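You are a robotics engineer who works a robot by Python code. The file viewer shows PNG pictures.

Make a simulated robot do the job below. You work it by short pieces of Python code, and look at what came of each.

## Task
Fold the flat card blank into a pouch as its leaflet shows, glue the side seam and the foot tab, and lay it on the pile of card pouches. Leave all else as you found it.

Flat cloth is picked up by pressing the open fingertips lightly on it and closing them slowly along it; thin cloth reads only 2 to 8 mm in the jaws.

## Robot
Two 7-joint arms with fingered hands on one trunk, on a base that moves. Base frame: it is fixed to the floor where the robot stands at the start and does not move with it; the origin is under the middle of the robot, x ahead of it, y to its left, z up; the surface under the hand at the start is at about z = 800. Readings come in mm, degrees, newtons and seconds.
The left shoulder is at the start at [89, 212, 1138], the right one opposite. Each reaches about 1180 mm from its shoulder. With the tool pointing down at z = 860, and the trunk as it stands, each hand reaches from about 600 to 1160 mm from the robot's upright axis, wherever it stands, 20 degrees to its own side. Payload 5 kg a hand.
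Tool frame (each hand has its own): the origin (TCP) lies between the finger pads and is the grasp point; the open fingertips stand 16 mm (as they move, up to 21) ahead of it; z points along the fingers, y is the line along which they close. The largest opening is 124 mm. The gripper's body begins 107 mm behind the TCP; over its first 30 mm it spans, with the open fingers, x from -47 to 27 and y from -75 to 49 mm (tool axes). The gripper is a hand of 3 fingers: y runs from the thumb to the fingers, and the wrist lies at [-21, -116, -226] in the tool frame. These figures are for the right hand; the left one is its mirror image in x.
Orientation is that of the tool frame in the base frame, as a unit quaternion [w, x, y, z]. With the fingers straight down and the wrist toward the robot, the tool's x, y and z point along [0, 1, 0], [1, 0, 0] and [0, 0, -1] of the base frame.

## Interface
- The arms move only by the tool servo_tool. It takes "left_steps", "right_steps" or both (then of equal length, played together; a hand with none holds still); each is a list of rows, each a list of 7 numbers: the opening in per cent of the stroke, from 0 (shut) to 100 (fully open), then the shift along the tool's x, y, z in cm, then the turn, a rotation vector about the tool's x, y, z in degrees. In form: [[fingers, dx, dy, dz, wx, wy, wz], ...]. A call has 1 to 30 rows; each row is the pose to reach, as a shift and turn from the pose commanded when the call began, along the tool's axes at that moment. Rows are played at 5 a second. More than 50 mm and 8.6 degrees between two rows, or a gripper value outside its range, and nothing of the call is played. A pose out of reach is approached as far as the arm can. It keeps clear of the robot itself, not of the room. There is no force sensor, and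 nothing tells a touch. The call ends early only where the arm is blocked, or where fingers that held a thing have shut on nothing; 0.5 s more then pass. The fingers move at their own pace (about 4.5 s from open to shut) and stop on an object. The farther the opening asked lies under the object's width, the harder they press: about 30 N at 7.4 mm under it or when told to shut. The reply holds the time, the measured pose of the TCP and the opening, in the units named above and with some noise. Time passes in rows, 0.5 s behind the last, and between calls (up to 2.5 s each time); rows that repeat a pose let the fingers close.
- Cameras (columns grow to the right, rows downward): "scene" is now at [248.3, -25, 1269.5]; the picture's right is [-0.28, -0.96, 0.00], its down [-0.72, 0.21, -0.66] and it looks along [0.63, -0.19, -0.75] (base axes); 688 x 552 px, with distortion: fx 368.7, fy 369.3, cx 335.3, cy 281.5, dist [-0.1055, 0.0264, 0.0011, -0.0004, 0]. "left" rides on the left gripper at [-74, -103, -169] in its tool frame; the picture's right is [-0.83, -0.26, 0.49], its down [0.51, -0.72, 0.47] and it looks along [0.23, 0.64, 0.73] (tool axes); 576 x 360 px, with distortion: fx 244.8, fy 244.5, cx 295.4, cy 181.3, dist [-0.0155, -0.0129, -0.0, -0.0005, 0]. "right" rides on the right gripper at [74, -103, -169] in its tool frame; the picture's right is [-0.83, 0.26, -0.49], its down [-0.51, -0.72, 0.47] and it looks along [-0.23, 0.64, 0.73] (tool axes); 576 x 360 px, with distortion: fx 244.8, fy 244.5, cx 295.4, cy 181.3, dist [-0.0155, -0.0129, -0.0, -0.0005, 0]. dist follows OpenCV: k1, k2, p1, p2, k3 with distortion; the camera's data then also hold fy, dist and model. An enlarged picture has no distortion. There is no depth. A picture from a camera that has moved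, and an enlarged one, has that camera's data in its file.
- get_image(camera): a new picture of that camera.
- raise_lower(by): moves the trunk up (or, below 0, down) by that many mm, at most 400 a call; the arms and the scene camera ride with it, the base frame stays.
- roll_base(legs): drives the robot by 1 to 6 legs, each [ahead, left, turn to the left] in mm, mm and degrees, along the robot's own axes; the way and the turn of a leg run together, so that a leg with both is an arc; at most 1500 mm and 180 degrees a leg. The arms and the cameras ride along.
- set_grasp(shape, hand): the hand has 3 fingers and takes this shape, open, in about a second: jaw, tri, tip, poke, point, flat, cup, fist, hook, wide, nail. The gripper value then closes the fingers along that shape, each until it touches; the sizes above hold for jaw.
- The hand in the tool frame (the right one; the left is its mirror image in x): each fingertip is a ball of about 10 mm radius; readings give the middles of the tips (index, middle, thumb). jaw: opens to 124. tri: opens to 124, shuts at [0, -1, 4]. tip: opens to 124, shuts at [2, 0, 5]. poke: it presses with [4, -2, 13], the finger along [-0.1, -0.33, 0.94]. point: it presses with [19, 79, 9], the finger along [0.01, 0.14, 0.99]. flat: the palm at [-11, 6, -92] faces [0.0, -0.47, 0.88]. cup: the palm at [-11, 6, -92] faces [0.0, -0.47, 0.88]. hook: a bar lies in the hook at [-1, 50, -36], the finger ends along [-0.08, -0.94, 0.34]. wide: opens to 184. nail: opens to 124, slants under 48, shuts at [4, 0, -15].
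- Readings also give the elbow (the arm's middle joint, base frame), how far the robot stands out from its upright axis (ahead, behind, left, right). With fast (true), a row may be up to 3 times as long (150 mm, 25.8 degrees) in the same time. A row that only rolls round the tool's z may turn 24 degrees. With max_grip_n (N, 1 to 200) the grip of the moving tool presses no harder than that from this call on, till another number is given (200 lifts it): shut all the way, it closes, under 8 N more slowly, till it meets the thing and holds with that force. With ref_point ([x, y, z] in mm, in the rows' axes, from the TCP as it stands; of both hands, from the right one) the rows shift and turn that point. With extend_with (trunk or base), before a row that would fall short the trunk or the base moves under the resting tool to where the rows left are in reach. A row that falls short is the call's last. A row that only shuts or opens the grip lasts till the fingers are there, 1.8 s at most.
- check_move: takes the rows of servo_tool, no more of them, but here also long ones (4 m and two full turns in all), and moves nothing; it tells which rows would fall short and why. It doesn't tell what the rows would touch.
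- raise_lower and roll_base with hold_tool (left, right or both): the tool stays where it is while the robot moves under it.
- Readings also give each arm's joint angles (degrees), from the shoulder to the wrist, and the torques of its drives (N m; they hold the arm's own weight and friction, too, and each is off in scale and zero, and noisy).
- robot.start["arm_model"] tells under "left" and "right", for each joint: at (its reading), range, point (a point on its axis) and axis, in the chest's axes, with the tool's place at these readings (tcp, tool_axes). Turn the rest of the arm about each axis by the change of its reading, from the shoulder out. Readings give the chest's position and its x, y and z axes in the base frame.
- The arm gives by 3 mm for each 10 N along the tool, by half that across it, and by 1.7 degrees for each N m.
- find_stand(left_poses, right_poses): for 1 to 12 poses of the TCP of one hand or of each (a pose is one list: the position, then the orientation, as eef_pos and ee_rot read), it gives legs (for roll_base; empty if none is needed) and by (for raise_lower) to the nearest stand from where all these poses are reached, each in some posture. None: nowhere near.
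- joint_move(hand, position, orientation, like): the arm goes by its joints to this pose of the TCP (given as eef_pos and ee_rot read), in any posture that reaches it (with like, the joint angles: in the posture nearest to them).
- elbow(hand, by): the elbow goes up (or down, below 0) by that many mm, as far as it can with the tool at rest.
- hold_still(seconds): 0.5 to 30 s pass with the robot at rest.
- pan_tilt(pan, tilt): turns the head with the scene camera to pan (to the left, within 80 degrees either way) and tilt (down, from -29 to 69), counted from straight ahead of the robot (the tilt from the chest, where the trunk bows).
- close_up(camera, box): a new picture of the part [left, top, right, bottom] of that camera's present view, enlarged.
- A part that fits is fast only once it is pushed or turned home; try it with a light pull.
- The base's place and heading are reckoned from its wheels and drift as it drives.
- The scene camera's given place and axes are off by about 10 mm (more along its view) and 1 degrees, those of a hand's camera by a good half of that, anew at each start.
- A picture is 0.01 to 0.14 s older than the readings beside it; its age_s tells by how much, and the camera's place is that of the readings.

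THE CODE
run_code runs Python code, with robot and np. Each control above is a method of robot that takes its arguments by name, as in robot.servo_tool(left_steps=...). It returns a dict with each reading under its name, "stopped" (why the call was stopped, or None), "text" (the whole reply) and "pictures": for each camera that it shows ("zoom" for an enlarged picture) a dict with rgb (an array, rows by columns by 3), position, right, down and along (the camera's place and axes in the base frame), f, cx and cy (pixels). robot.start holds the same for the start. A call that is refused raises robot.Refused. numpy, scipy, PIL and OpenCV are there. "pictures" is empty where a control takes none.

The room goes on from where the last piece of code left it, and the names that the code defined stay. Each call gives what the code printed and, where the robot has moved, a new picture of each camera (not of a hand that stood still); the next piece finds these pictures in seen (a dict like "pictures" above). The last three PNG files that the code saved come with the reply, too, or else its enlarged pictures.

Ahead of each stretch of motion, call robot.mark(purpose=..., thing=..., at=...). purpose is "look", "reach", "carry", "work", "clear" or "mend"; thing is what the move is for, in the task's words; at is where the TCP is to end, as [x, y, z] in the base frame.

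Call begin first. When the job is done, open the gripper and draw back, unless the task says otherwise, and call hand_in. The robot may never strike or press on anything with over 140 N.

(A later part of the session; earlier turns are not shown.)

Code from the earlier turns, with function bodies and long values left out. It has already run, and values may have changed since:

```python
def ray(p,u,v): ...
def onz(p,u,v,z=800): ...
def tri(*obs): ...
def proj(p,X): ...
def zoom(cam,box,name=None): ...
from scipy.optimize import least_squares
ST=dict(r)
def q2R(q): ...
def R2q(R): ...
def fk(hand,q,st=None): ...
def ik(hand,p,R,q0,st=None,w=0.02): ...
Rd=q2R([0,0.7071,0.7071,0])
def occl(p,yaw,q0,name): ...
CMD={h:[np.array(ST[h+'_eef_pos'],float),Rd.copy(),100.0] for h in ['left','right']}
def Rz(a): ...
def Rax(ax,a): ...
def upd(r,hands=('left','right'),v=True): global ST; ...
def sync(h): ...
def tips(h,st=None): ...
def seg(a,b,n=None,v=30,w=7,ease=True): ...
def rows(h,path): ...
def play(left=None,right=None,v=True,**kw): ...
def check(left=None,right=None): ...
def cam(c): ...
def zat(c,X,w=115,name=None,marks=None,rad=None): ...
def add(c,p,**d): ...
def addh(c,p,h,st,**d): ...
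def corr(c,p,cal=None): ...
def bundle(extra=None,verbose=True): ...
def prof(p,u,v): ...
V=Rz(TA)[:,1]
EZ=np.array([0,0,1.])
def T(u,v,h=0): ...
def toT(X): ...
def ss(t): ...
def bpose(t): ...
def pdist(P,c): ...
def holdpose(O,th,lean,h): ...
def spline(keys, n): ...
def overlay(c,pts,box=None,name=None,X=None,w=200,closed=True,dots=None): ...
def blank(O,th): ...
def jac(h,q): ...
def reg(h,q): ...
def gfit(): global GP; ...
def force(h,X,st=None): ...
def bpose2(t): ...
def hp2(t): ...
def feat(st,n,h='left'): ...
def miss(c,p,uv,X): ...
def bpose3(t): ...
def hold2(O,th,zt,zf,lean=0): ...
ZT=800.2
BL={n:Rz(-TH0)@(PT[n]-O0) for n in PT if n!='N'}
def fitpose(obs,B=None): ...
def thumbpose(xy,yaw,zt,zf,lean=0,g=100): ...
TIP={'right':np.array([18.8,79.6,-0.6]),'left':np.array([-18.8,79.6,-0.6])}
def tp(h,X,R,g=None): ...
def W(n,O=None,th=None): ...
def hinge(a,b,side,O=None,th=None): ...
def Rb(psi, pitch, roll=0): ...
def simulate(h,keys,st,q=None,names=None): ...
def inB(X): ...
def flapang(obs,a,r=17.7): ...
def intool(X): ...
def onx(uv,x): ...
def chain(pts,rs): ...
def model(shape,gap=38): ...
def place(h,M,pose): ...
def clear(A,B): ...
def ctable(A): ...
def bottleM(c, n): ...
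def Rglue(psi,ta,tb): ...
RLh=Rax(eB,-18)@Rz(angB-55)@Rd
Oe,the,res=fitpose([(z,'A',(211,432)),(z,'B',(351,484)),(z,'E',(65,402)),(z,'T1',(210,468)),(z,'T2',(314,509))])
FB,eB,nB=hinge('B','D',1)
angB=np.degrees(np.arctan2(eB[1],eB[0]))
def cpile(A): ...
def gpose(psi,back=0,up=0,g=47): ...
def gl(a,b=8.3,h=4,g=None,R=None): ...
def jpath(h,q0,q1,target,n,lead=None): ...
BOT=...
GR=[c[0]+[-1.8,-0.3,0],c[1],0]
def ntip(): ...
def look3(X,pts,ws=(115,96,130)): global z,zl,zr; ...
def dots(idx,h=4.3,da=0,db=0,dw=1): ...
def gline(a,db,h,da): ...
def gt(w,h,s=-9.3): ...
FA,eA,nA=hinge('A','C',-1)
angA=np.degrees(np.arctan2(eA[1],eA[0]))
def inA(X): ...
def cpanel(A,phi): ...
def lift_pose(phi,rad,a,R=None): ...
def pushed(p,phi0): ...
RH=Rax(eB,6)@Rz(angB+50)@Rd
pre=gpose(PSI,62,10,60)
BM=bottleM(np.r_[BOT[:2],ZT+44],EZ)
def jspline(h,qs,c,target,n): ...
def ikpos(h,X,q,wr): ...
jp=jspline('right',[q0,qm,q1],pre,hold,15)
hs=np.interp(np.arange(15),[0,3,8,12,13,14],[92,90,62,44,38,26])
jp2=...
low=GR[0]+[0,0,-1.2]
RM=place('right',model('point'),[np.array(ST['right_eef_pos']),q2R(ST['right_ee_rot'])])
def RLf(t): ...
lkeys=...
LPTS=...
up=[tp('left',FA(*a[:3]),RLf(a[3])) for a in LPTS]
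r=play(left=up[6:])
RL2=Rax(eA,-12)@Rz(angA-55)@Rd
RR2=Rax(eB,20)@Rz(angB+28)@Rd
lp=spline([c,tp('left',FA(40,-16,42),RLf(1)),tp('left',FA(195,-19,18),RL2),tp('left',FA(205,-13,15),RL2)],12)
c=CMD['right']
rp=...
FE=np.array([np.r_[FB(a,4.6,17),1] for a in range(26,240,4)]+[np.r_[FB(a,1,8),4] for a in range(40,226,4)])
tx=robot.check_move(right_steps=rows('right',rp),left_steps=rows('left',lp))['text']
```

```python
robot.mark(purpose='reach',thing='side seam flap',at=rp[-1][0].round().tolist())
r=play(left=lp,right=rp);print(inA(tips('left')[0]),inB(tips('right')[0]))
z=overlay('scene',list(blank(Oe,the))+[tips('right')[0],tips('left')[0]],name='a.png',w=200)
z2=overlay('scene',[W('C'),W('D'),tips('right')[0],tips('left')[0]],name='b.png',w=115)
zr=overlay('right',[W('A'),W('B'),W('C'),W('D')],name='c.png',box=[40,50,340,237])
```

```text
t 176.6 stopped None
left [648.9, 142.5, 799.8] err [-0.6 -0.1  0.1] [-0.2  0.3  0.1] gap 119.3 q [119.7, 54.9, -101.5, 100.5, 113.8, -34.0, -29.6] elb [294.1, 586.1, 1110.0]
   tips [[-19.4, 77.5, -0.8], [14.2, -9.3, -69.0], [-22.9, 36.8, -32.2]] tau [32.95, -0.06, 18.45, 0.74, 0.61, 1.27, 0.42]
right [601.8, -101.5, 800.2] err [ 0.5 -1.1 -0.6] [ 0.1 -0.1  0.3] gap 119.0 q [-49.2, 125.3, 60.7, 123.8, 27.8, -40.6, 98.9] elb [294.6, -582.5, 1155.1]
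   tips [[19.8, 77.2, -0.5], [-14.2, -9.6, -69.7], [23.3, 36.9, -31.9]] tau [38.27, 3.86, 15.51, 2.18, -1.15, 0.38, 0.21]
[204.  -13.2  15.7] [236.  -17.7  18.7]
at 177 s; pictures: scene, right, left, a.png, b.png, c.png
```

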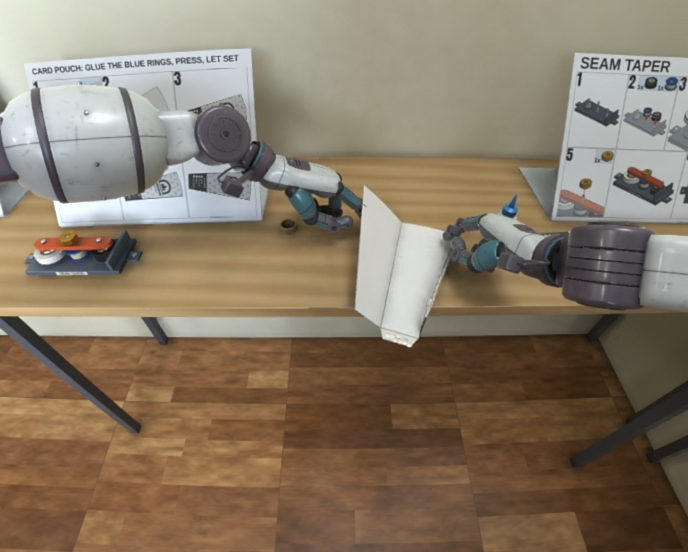

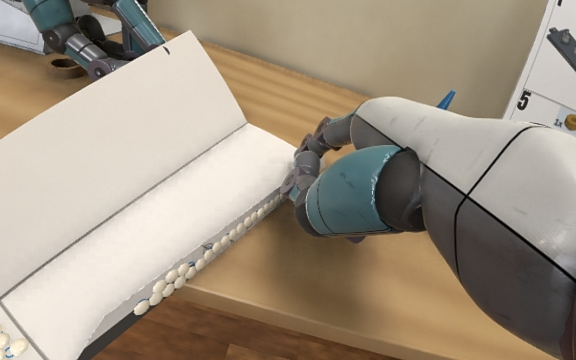

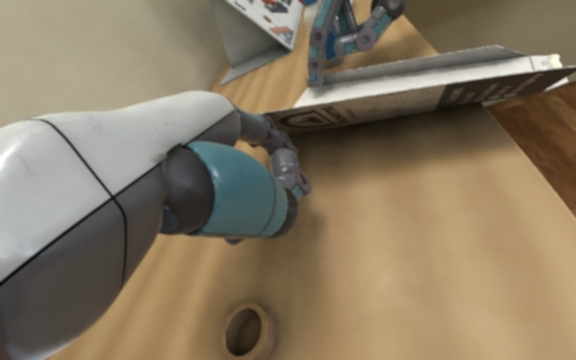

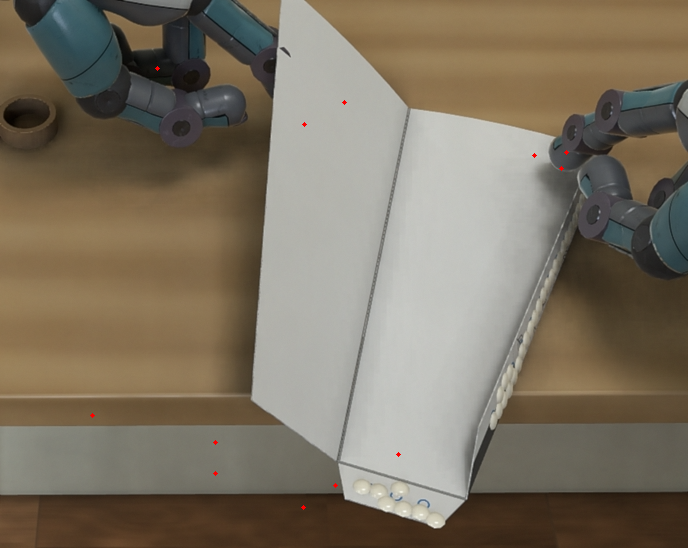

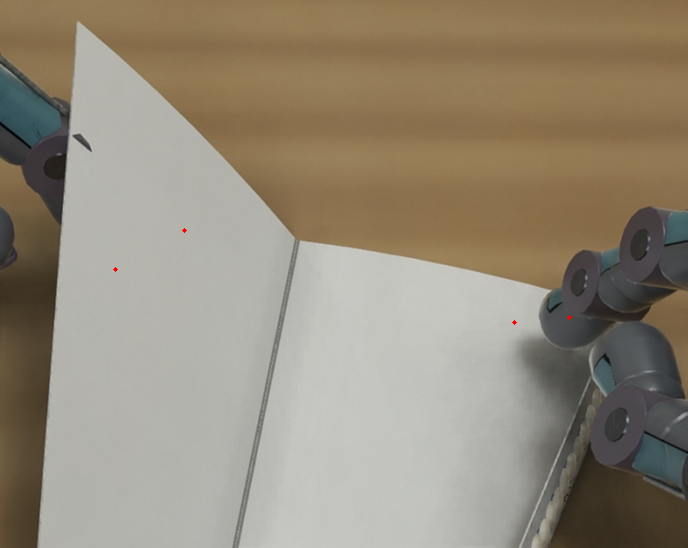

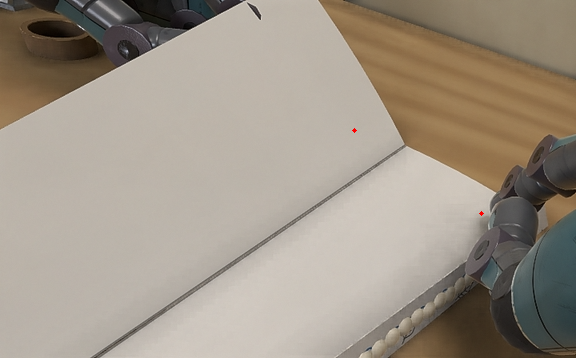

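```python
Oe,the,res=fitpose([(z,'A',(339,462)),(z,'B',(467,498)),(z,'C',(409,108)),(z2,'C',(297,240)),(zr,'C',(405,146))]);print(Oe,the,res)
def frames():
    global FA,eA,nA,angA,FB,eB,nB,angB
    FA,eA,nA=hinge('A','C',-1);angA=np.degrees(np.arctan2(eA[1],eA[0]))
    FB,eB,nB=hinge('B','D',1);angB=np.degrees(np.arctan2(eB[1],eB[0]))
frames();print(toT(blank(Oe,the)))
def pan(a,rho,phi): return FA(a,-rho*np.cos(np.radians(phi)),0.5+rho*np.sin(np.radians(phi)))
s=least_squares(lambda x:np.r_[proj(z,pan(-5.7,57,x[0]))-(251,399),proj(z2,pan(235.8,109.6,x[0]))-(78,22)],[60]);print(s.x,s.fun)
print(inA(tips('left')[0]),inB(tips('right')),inB(BOT))
zl=overlay('left',[FB(239.8,4.6,17),FB(26,4.6,17),tips('right')[0]],name='a.png',box=[260,10,460,135])
zb=overlay('scene',[BOT],name='b.png',w=115)
```

```text
[463.9 -10.  800.2] -7.489122553556123 [ 0.3 -1.  -0.1 -0.5  0.1 -0.3  0.2 -0.5 -2.2  4.2]
[[ 460.2  -84.1    0.5]
 [ 468.3  -27.6    4.2]
 [ 715.4  -34.5    7.4]
 [ 700.4 -143.5    0.5]
 [ 661.9 -247.1    0.7]
 [ 648.3 -259.6    4.6]
 [ 456.2 -165.4    4.8]
 [ 440.9 -137.8    0.7]
 [ 426.7 -123.9    4.5]
 [ 440.8  -85.3    4.5]]
[46.6] [ 2.4 -0.3 -0.6  0.5]
[201.5 -53.5  15.7] [[214.8  18.   18.7]
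 [147.6 -67.6  59.3]
 [175.7  -4.9  42.7]] [236.8 -69.1 124.1]
at 177 s; pictures: a.png, b.png
```

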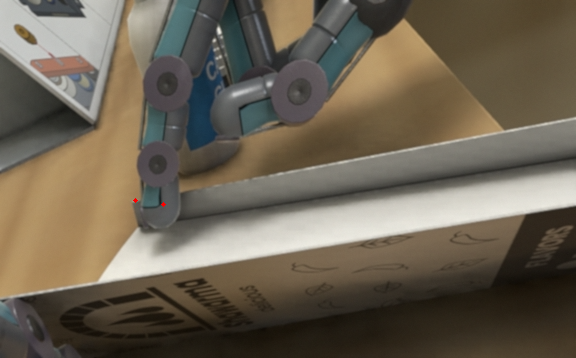

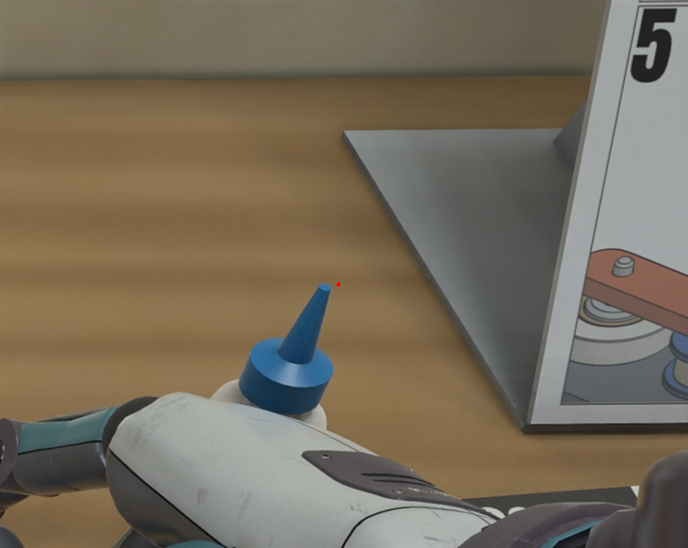

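```python
sc=corr('scene',cam('scene'));o,d=ray(sc,253,50);Xl=o+d*(126-o@V)/(d@V);print('leaflet top',toT(Xl))
BOT=BOT+miss('scene',zb['raw'],(325,288),BOT)*[1,1,0];BM=bottleM(np.r_[BOT[:2],ZT+44],EZ);print(BOT)
RL2=Rax(eA,-14)@Rz(angA-48)@Rd
lp=seg(CMD['left'],tp('left',FA(205,-156,22),RL2),n=8);print(toT(lp[-1][0]+RL2@[21,-116,-226]))
p0=tp('right',FB(210,26,6.3),RR2);p1=tp('right',FB(210,26,6.3)+V*50,RR2)
rp=seg(CMD['right'],p0,n=3)+[p0]+seg(p0,p1,n=7)
robot.mark(purpose='mend',thing='flat card blank',at=p1[0].round().tolist())
r=play(left=[CMD['left']]*3+lp,right=rp);print(inB(tips('right')[0]),force('right',tips('right')[0]))
z=overlay('scene',list(blank(Oe,the)),name='a.png',w=220)
zr=overlay('right',[W('A'),W('B'),W('C'),W('D')],name='c.png',box=[0,40,400,290])
```

```text
leaflet top [864.5 126.  261.3]
[ 673.8 -158.7  924.6]
[652.5 256.1 199.9]
t 179.3 stopped None
left [640.0, 239.1, 805.0] err [ 0.5  0.1 -0.1] [-0.   0.1  0.1] gap 119.3 q [120.5, 64.8, -102.8, 102.8, 113.7, -32.0, -25.6] elb [225.9, 628.5, 1117.9]
   tips [[-19.4, 77.5, -0.8], [14.2, -9.3, -69.0], [-22.9, 36.8, -32.2]] tau [29.97, 0.13, 18.38, 2.11, 0.62, 1.17, 0.51]
right [587.5, -43.3, 788.3] err [ 0.9 -0.3  0.2] [ 0.2 -0.5  0. ] gap 119.0 q [-50.8, 132.4, 60.2, 124.8, 22.3, -46.4, 107.8] elb [337.8, -541.3, 1152.9]
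   tips [[18.9, 77.5, -0.5], [-14.2, -9.6, -69.7], [23.3, 36.9, -31.9]] tau [37.16, 3.78, 13.54, 2.9, -0.71, 0.41, 0.12]
[187.8  70.2   7.1] (array([-0.1, -1.6,  3.8]), [-3.04, -1.02, -2.03, 0.1, 0.49, 0.29, -0.16], [-0.53, -2.08, -0.1, -0.28, -0.04, 0.06, -0.04])
at 179 s; pictures: scene, right, left, a.png, c.png
```

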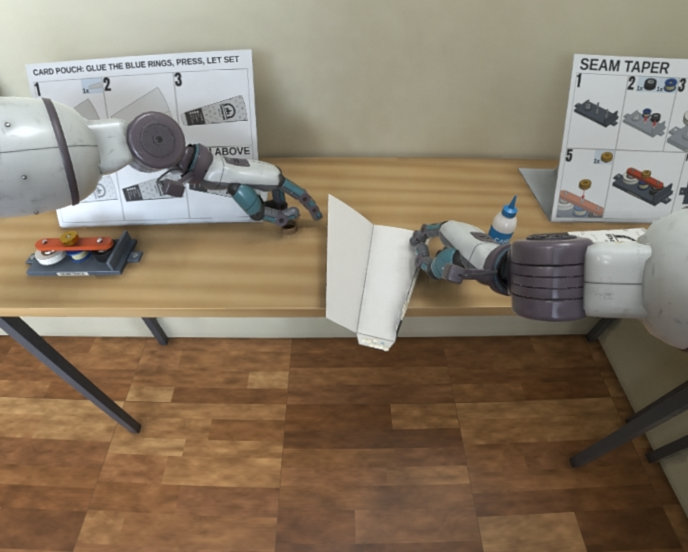

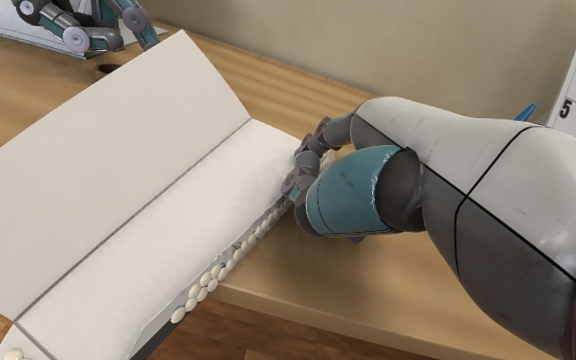

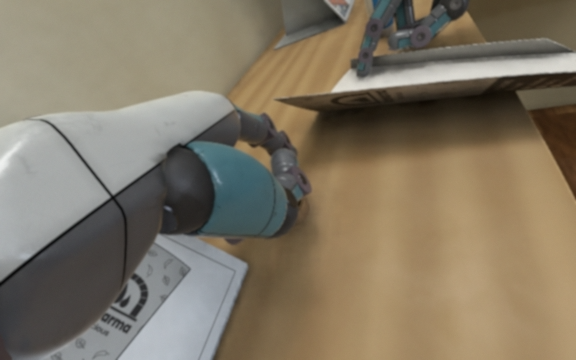

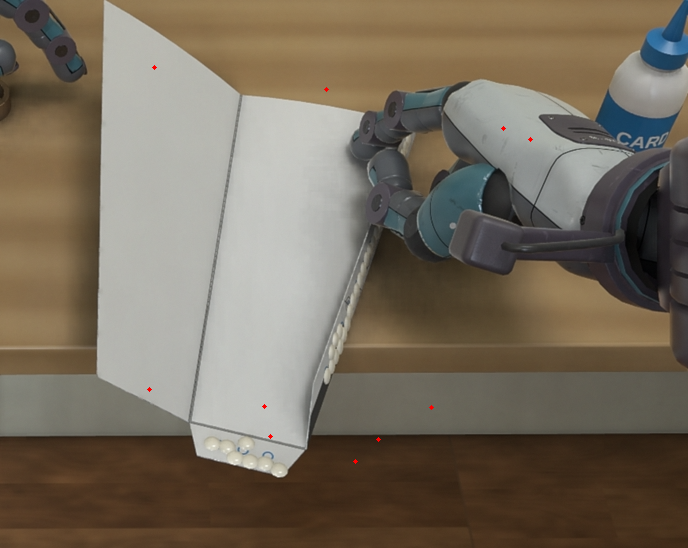

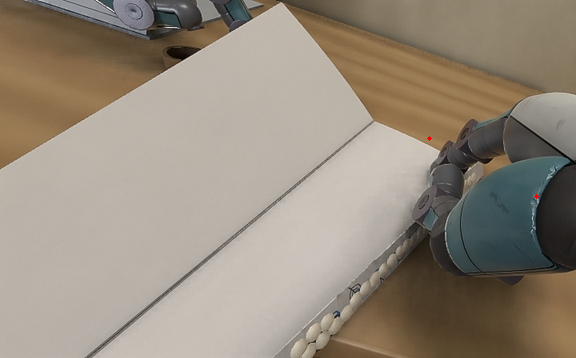

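```python
Oe,the,res=fitpose([(z,'A',(190,421)),(z,'B',(307,448)),(z,'C',(241,95)),(zr,'C',(373,121))]);print(Oe,the,res)
frames();print(toT(blank(Oe,the)))
s=least_squares(lambda x:np.r_[proj(z,pan(-5.7,57,x[0]))-(97,375),proj(zr,pan(235.8,109.6,x[0]))-(282,3)],[60]);print(s.x,s.fun);ph=s.x[0]
print(inA(tips('left')[0]),inB(tips('right')),inB(BOT))
RL2=Rax(eA,-16)@Rz(angA-55)@Rd
RR2=Rax(eB,22)@Rz(angB+27)@Rd
lp=seg(CMD['left'],tp('left',FA(212,-92,22),RL2),n=6)
print(cpanel(place('left',model('point'),lp[-1]),ph),[round(clear(place('right',model('point'),tp('right',FB(237,b,10),RR2)),BM)) for b in [4,-4,-14]])
c=CMD['right'];rp=spline([c,[c[0]+[0,0,16],c[1],100],tp('right',FB(228,14,34),RR2),tp('right',FB(236.5,0.5,30),RR2)],7)
robot.mark(purpose='reach',thing='side seam flap',at=rp[-1][0].round().tolist())
r=play(left=lp,right=rp);print(inB(tips('right')[0]))
pts=[FB(239.8,4.6,17.5),FB(246.7,0,0.3),FB(150,4.6,17.5),W('C'),tips('right')[0]]
look3(FB(225,10,15),pts,(115,130,130))
```

```text
[449.8  23.5 800.2] -3.323824320689596 [ 0.7  0.2 -0.7 -0.4  0.7 -0.5 -1.3  1.1]
[[ 451.8  -47.6    0.5]
 [ 455.7    9.3    4.2]
 [ 702.7   20.4    7.4]
 [ 695.6  -89.4    0.5]
 [ 664.8 -195.6    0.7]
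 [ 652.1 -209.     4.6]
 [ 453.7 -129.     4.8]
 [ 436.4 -102.6    0.7]
 [ 421.2  -89.8    4.5]
 [ 432.5  -50.2    4.5]]
[40.5] [ 2.7 -0.1 -1.7  0.8]
[ 230.4 -106.6   22.3] [[209.8  25.5   7.1]
 [135.5 -54.1  47.2]
 [168.4   6.3  31. ]] [ 247.9 -114.3  124.1]
17.718847146420032 [12, 8, 5]
t 181.1 stopped None
left [626.7, 224.2, 801.4] err [ 1.  -0.6 -0.2] [-0.1  0.1 -0.1] gap 119.3 q [117.5, 65.5, -100.6, 104.4, 116.5, -30.5, -31.0] elb [219.8, 633.1, 1104.0]
   tips [[-19.4, 77.5, -0.8], [14.2, -9.3, -69.0], [-22.9, 36.8, -32.2]] tau [28.93, 1.81, 18.54, 1.65, 0.81, 1.12, 0.43]
right [614.7, -80.9, 811.1] err [1.7 0.5 0.7] [-0.1 -0.1  0.1] gap 0.1 q [-44.0, 128.4, 55.2, 119.9, 30.4, -29.6, 96.4] elb [311.0, -565.4, 1188.6]
   tips [[19.5, 76.8, 0.3], [-14.2, -9.6, -69.7], [23.3, 36.9, -31.9]] tau [39.28, 6.54, 15.92, 1.45, -1.0, 0.48, 0.33]
[236.2   1.4  29.9]
at 181 s; pictures: scene, right, left, a.png, b.png, c.png
```

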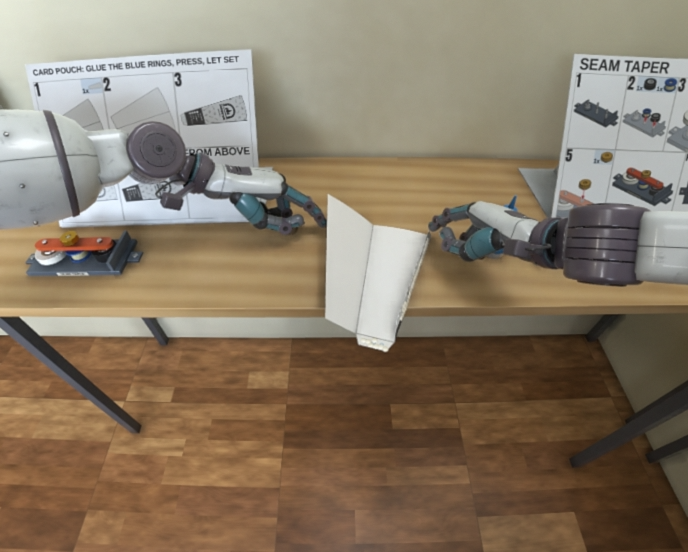

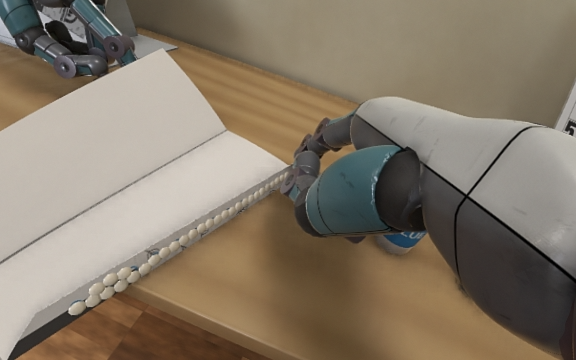

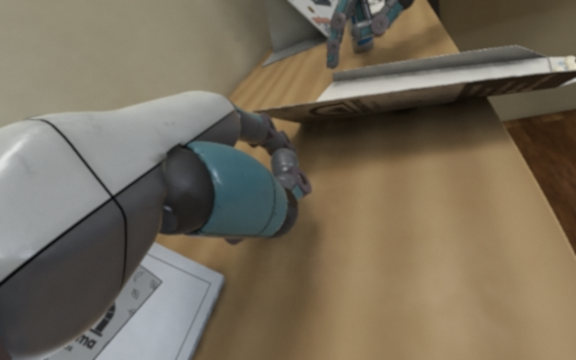

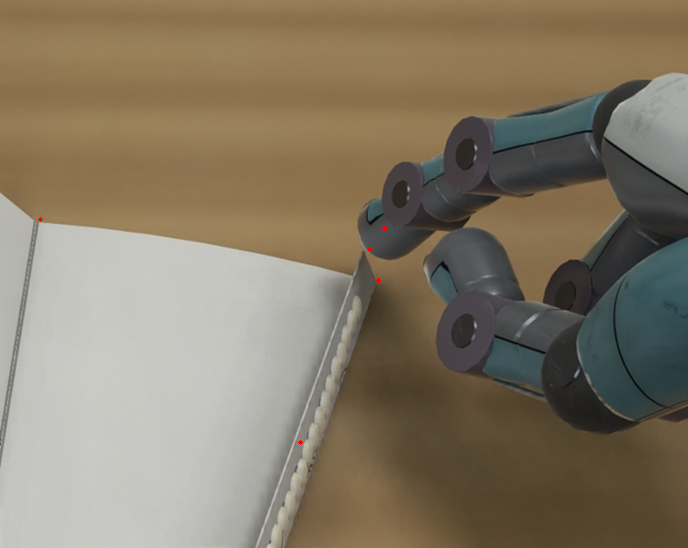

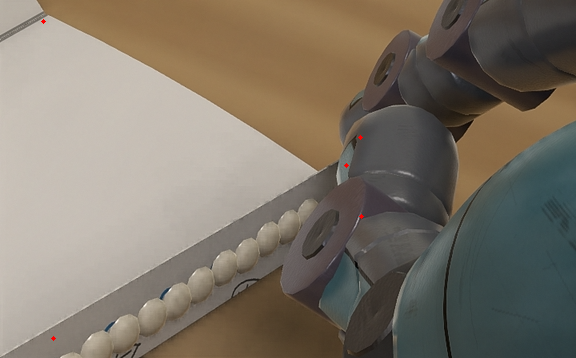

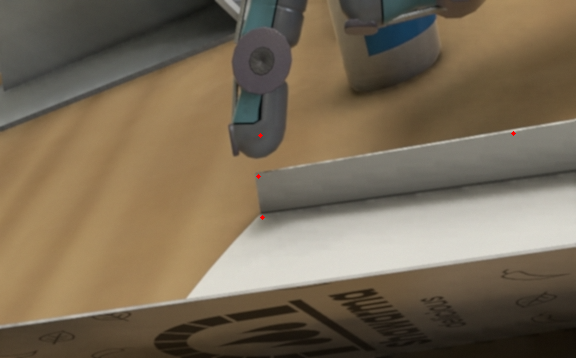

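```python
rp=[tp('right',FB(236.5,*a),RR2) for a in [(0.8,26),(2,23.5),(4.5,21.8),(7,19.3),(9,16),(10.5,12),(11,7),(11,3)]]
robot.mark(purpose='work',thing='side seam flap',at=rp[-1][0].round().tolist())
r=play(right=rp);print(inB(tips('right')[0]),force('right',tips('right')[0]))
pts=[FB(239.8,17.7,1),FB(246.7,0,0.3),FB(150,0,0.3),W('C'),tips('right')[0]]
look3(FB(215,20,5),pts,(140,200,130))
def arc(a,ang,rad): return FA(a,-rad*np.cos(np.radians(ang)),rad*np.sin(np.radians(ang)))
phi=40
for ang in range(20,140,10):
    phi=pushed(tp('left',arc(212,ang,84),RL2),phi);print(ang,phi,end=' | ')
```

```text
t 183.2 stopped None
right [615.2, -71.2, 787.2] err [ 0.4 -0.1  3.8] [ 0.2 -0.7  0.1] gap 0.1 q [-48.8, 129.3, 57.6, 118.7, 25.2, -30.4, 99.0] elb [319.0, -561.8, 1162.2]
   tips [[19.8, 78.6, -0.8], [-14.2, -9.6, -69.7], [23.3, 36.9, -31.9]] tau [36.38, 3.34, 13.41, 1.66, -0.3, -0.04, 0.22]
[236.4  11.5   8.4] (array([1.5, 2.1, 2.8]), [-3.76, -2.39, -2.55, -0.54, 0.47, -0.47, -0.06], [-1.35, -1.36, 0.17, -0.42, 0.05, 0.07, 0.03])
20 40 | 30 42.75 | 40 50.25 | 50 58.25 | 60 66.5 | 70 76.5 | 80 86.5 | 90 96.5 | 100 106.5 | 110 116.5 | 120 126.75 | 130 136.75 |
at 183 s; pictures: scene, right, a.png, b.png, c.png
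```

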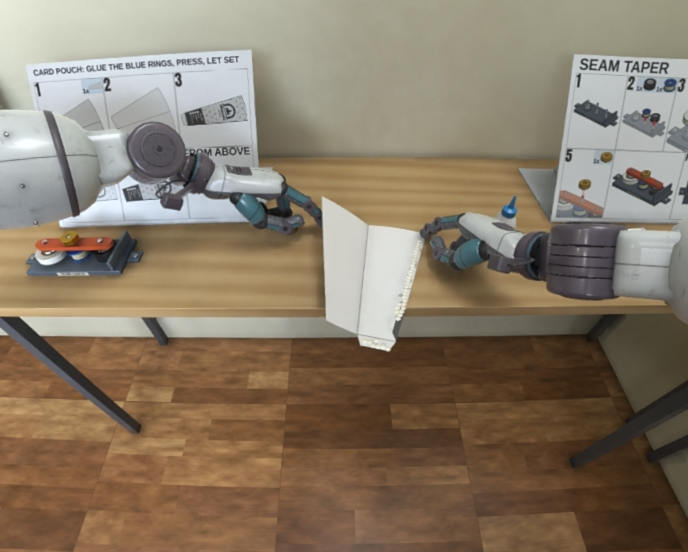

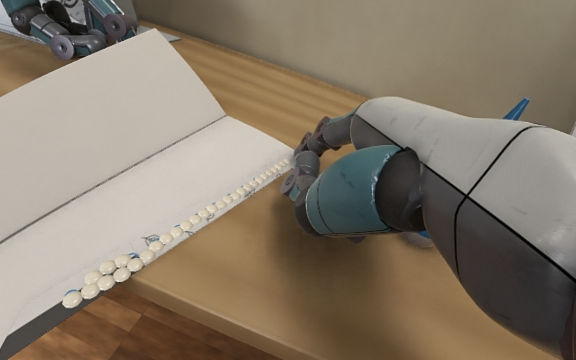

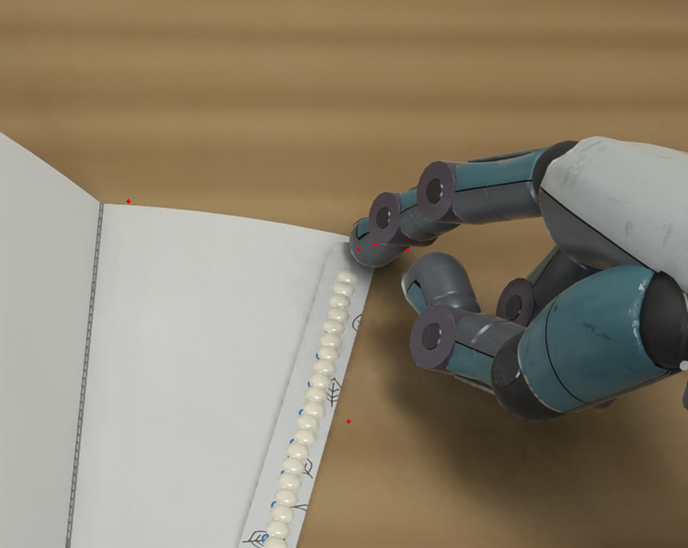

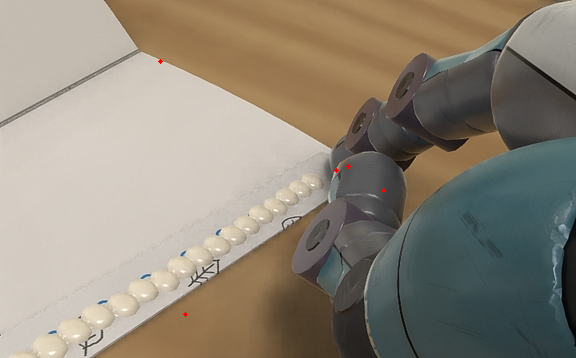

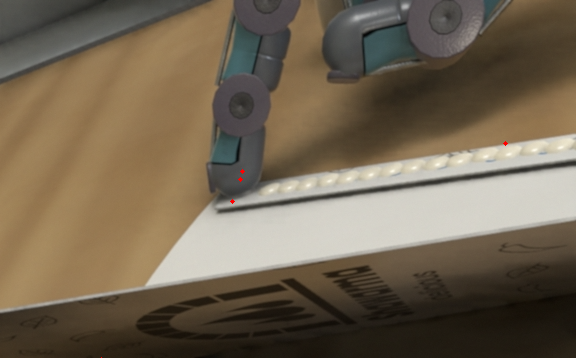

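```python
z2=overlay('scene',[W('A'),W('B')],w=115)
Cn=onz(z,102,204,800.8);Cr=onz(zr,138,51,800.8);print(Cn,Cr)
sc=corr('scene',cam('scene'));An=onz(sc,358.3,334,800.8);print(An,W('A'))
d=(Cn+Cr)/2-An;the=np.degrees(np.arctan2(d[1],d[0]))-np.degrees(np.arctan2(26.7,245.9));Oe=(Cn+Cr)/2-Rz(the)@BL['C'];Oe[2]=ZT;frames();print(Oe,the,inB(tips('right')[0]),inA(tips('right')[0]))
aL=inA(tips('right')[0])[0]
lp=[tp('left',arc(aL,ang,rad),RL2) for ang,rad in [(18,88),(25,89),(32,89),(40,88),(49,87),(58,85.5),(68,84),(78,82),(86,81)]]
robot.mark(purpose='work',thing='big panel of the blank',at=tp('left',arc(aL,174,72),RL2)[0].round().tolist())
r=play(left=lp);print(inA(tips('left')[0]))
z=overlay('scene',[W(n) for n in 'ABCD'],name='a.png',w=220)
zr=overlay('right',[W('A'),W('B'),W('C'),W('D')],name='c.png',box=[0,40,400,290])
```

```text
[694.2  74.5 800.8] [697.4  75.3 800.8]
[449.2  49.7 800.8] [451.3  52.1 800.7]
[449.7  21.2 800.2] -0.35788333501885194 [235.    1.4   8.4] [223.9 105.9   8.4]
t 185.5 stopped None
left [639.1, 148.4, 862.2] err [-0.1 -0.   1.8] [-0.1  0.1 -0.1] gap 119.3 q [125.8, 59.4, -103.6, 107.0, 108.3, -30.2, -14.6] elb [267.5, 607.3, 1139.6]
   tips [[-19.4, 77.5, -0.8], [14.2, -9.3, -69.0], [-22.9, 36.8, -32.2]] tau [31.04, -1.13, 18.93, 1.24, 0.62, 1.69, 0.25]
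[223.2  -6.   83.1]
at 185 s; pictures: scene, left, a.png, c.png
```

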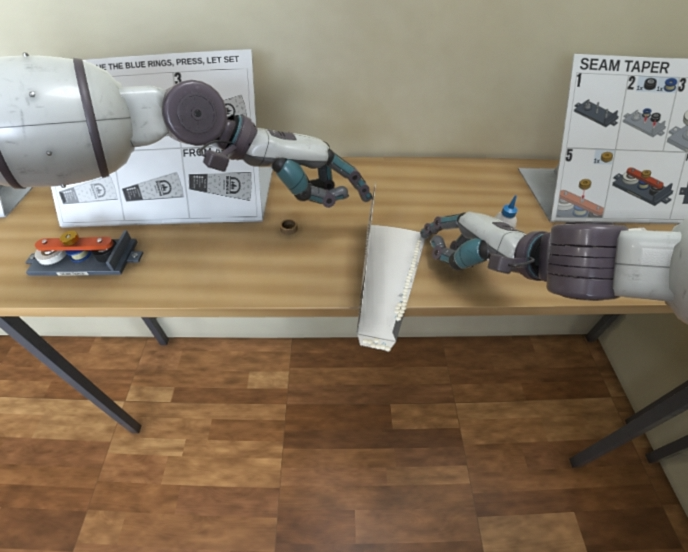

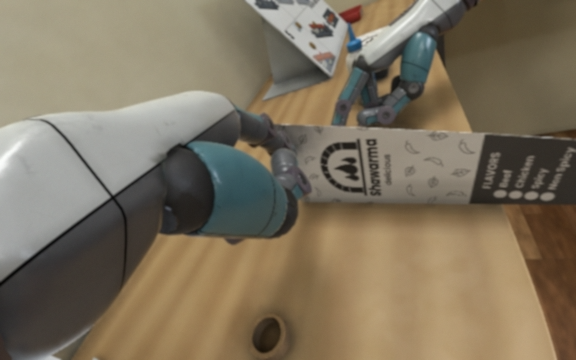

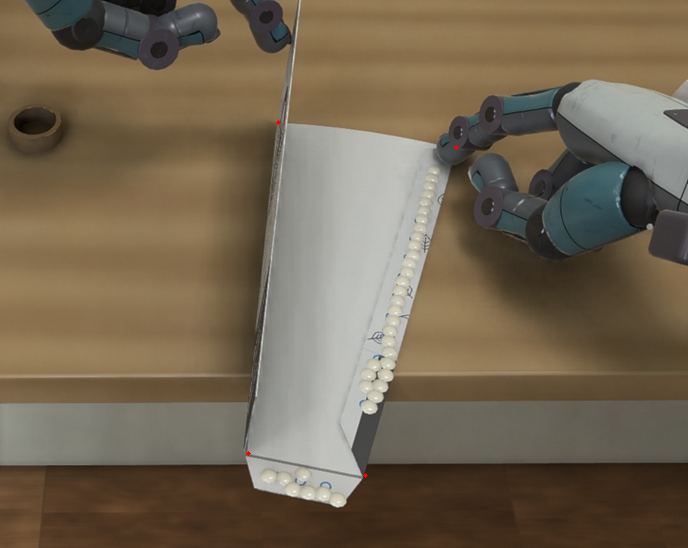

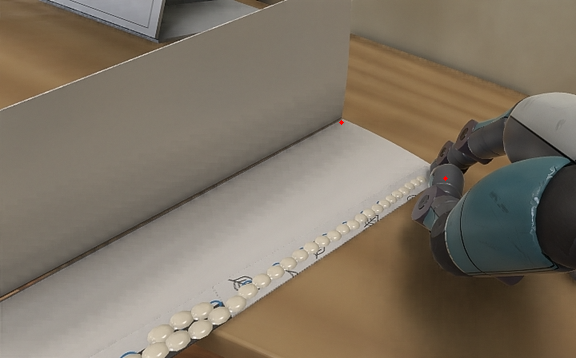

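```python
lp=[tp('left',arc(a_,ang,rad),RL2) for a_,ang,rad in [(aL,93,80),(aL,102,79),(aL,112,78),(aL-1,122,77),(aL-2,132,76),(aL-3,141,75),(aL-4,148,74.5),(aL-4,153,74)]]
r=play(left=lp);print(inA(tips('left')[0]),inB(tips('right')[0]),force('left',tips('left')[0]))
z=overlay('scene',[W(n) for n in 'ABCD'],name='a.png',w=200)
z2=overlay('scene',[W(n) for n in 'D'],name='b.png',w=115)
zr=overlay('right',[W('A'),W('B'),W('C'),W('D')],name='c.png',box=[0,130,368,360])
```

```text
t 187.7 stopped None
left [640.9, 75.7, 811.8] err [-1.6 -1.1 -1.4] [-0.1  0.1 -0.1] gap 119.3 q [125.4, 51.3, -109.3, 106.4, 97.1, -22.3, -1.8] elb [317.5, 567.4, 1134.2]
   tips [[-19.4, 77.5, -0.8], [14.2, -9.3, -69.0], [-22.9, 36.8, -32.2]] tau [33.95, -1.99, 18.41, 0.62, 0.31, 1.66, 0.38]
[217.6  66.5  32.7] [235.7   1.4   7.4] (array([-0.8,  0.6,  0.7]), [0.08, -0.59, 0.03, -0.32, -0.06, -0.0, 0.01], [0.3, -0.37, 0.18, -0.06, -0.01, -0.02, 0.0])
at 188 s; pictures: scene, left, a.png, b.png, c.png
```

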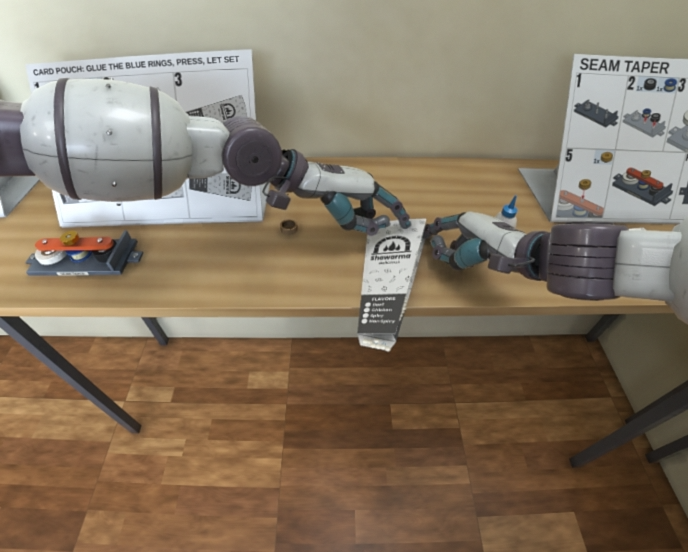

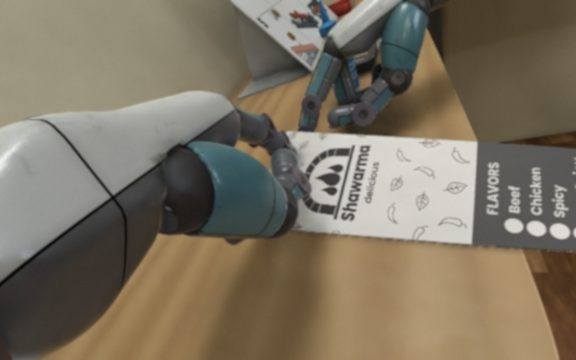

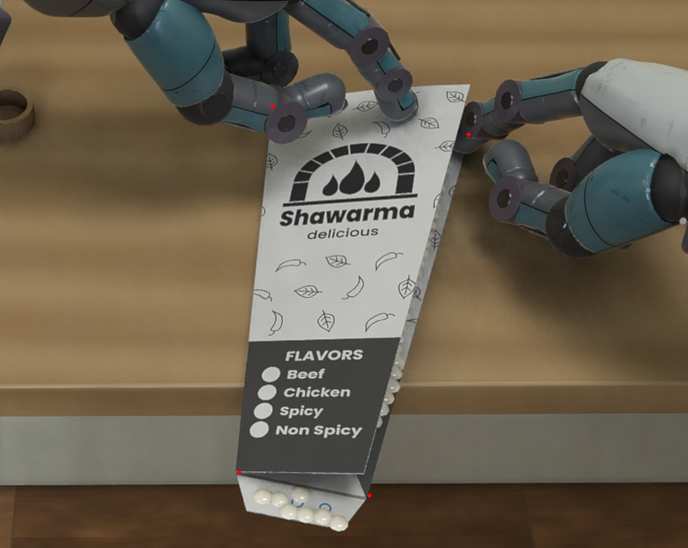

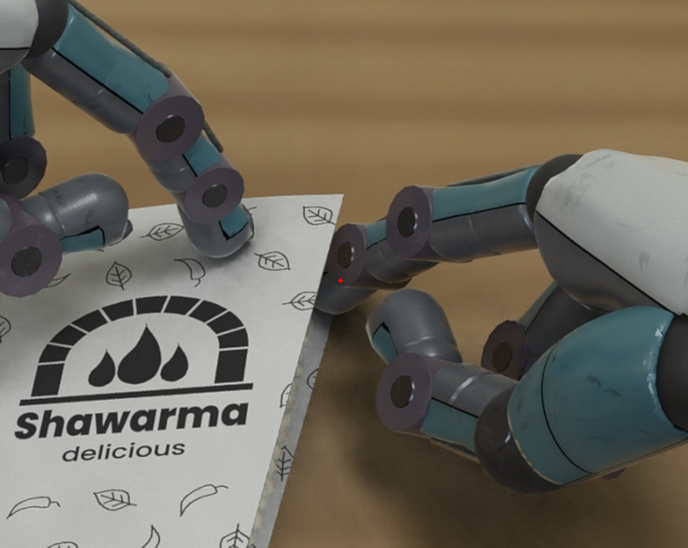

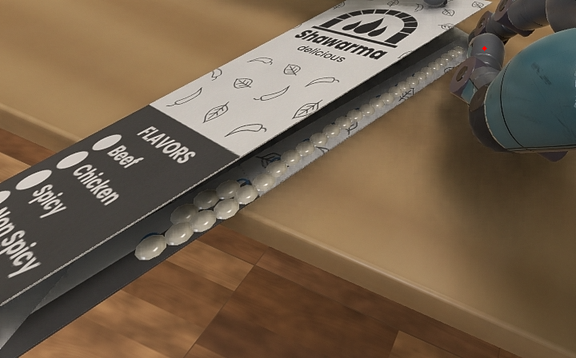

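```python
aL2=aL-4
lp=[tp('left',FA(aL2,b_,h_),RL2) for b_,h_ in [(67.5,30.5),(68.3,27.8),(69,25.3),(69.6,23),(70,21)]]
rp=[tp('right',FB(235.5,b_,h_),RR2) for b_,h_ in [(0.8,6),(0,7.5),(-2,8),(-4,8),(-6,8)]]
r=play(left=lp,right=rp);print(inA(tips('left')[0]),inB(tips('right')[0]),force('left',tips('left')[0]))
z=overlay('scene',[W(n) for n in 'ABCD'],name='a.png',w=200)
z2=overlay('scene',[W(n) for n in 'B'],name='b.png',w=115)
zr=overlay('right',[W('A'),W('B'),W('C'),W('D')],name='c.png',box=[0,130,368,360])
```

```text
t 189.2 stopped None
left [641.9, 72.5, 802.0] err [-1.  -0.3  1.4] [-0.2  0.2 -0.1] gap 119.3 q [124.4, 50.7, -109.4, 105.9, 96.2, -21.5, -1.5] elb [320.0, 563.5, 1128.2]
   tips [[-17.5, 77.4, 0.1], [14.2, -9.3, -69.0], [-22.9, 36.8, -32.2]] tau [33.09, -0.83, 18.02, 2.04, 0.2, 1.71, 0.23]
right [615.2, -79.3, 789.8] err [ 0.9 -1.3  1.4] [-0.  -0.4  0. ] gap 118.9 q [-47.5, 128.7, 56.5, 118.9, 26.7, -29.7, 98.0] elb [317.9, -564.2, 1170.1]
   tips [[18.1, 75.7, -0.5], [-14.2, -9.6, -69.7], [23.3, 36.9, -31.9]] tau [39.03, 4.44, 14.49, 1.64, -0.56, 0.2, 0.18]
[219.9  69.   21.8] [234.2  -9.    9.1] (array([0.2, 0.9, 0.4]), [-0.98, 0.21, -0.3, 0.95, -0.16, 0.04, -0.14], [-0.6, 0.84, -0.12, 0.48, -0.2, 0.09, -0.12])
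at 189 s; pictures: scene, right, left, a.png, b.png, c.png
```

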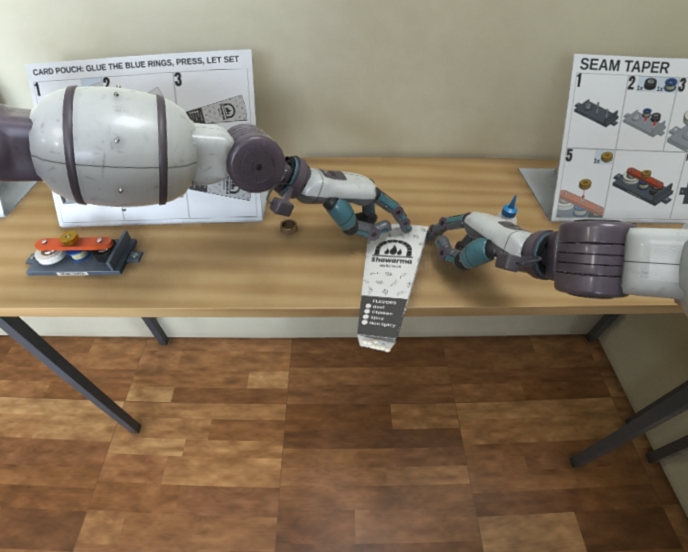

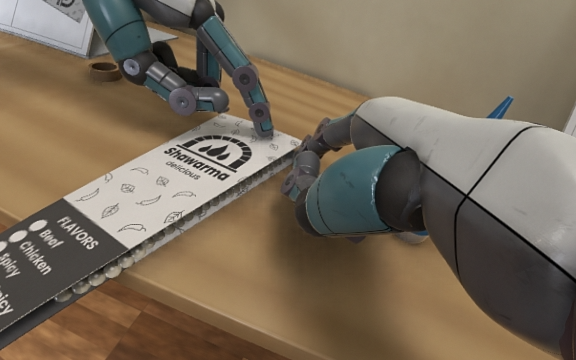

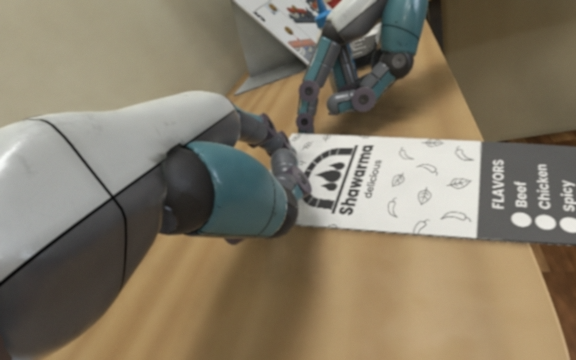

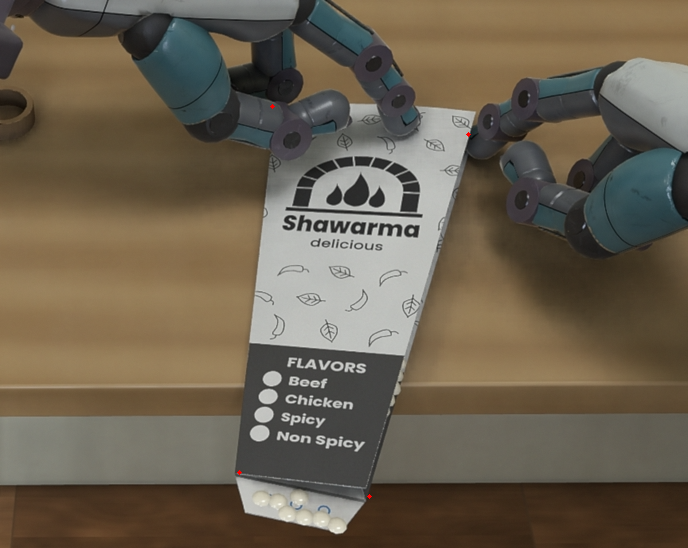

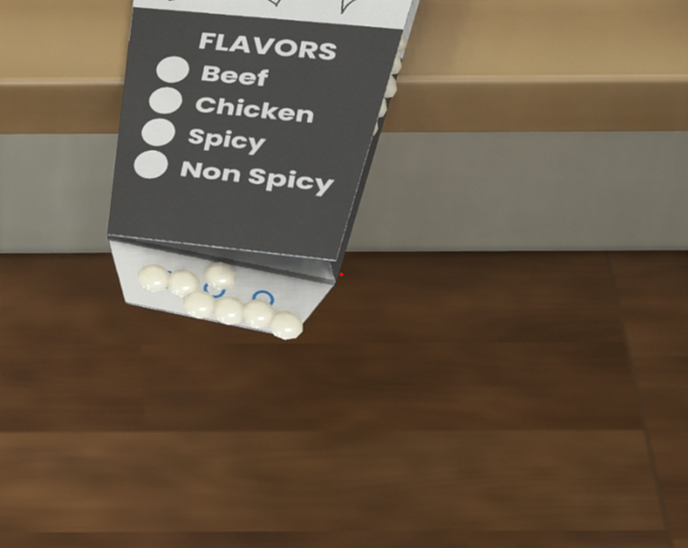

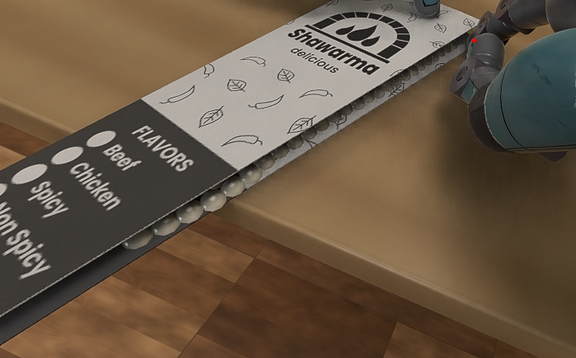

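```python
lp=[tp('left',FA(aL2,b_,h_),RL2) for b_,h_ in [(70.3,18),(70.6,15),(70.8,12),(71,8.5),(71,5),(71,3)]]
RR3=Rax(eB,10)@Rz(angB+35)@Rd
rp=spline([CMD['right'],tp('right',FB(233,-11,11),RR2),tp('right',FB(226,-6,22),RR3)],6)
r=play(left=lp,right=rp);print(inA(tips('left')[0]),inB(tips('right')[0]),force('left',tips('left')[0]))
z=overlay('scene',[W(n) for n in 'ABCD'],name='a.png',w=200)
z2=overlay('scene',[W(n) for n in 'B'],name='b.png',w=115)
zr=overlay('right',[W('A'),W('B'),W('C'),W('D')],name='c.png',box=[0,110,368,340])
```

```text
t 190.9 stopped None
left [642.5, 73.0, 785.8] err [-0.5  1.2  3.2] [-0.8 -0.2 -0.1] gap 0.2 q [122.3, 50.5, -109.0, 105.1, 96.0, -19.9, -2.8] elb [323.7, 555.5, 1118.3]
   tips [[-19.3, 80.1, -2.1], [14.2, -9.3, -69.0], [-22.9, 36.8, -32.2]] tau [29.36, -0.44, 15.18, 1.16, -0.01, 0.49, 0.12]
right [614.1, -92.6, 813.0] err [ 0.5 -0.3  1.4] [-0.1  0.1  0. ] gap 118.9 q [-31.4, 136.5, 42.2, 117.8, 42.2, -24.6, 81.7] elb [336.8, -523.3, 1264.8]
   tips [[19.0, 77.1, 0.2], [-14.2, -9.6, -69.7], [23.3, 36.9, -31.9]] tau [42.02, 9.23, 14.6, -0.45, -0.52, 0.49, 0.24]
[220.3  70.8   9.6] [225.4  -6.9  22.4] (array([-0.1,  0.4,  5.4]), [-4.74, -0.1, -3.06, -0.24, -0.37, -1.18, -0.25], [-1.07, 0.16, 0.41, 0.04, -0.09, 0.03, -0.1])
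at 191 s; pictures: scene, right, left, a.png, b.png, c.png
```

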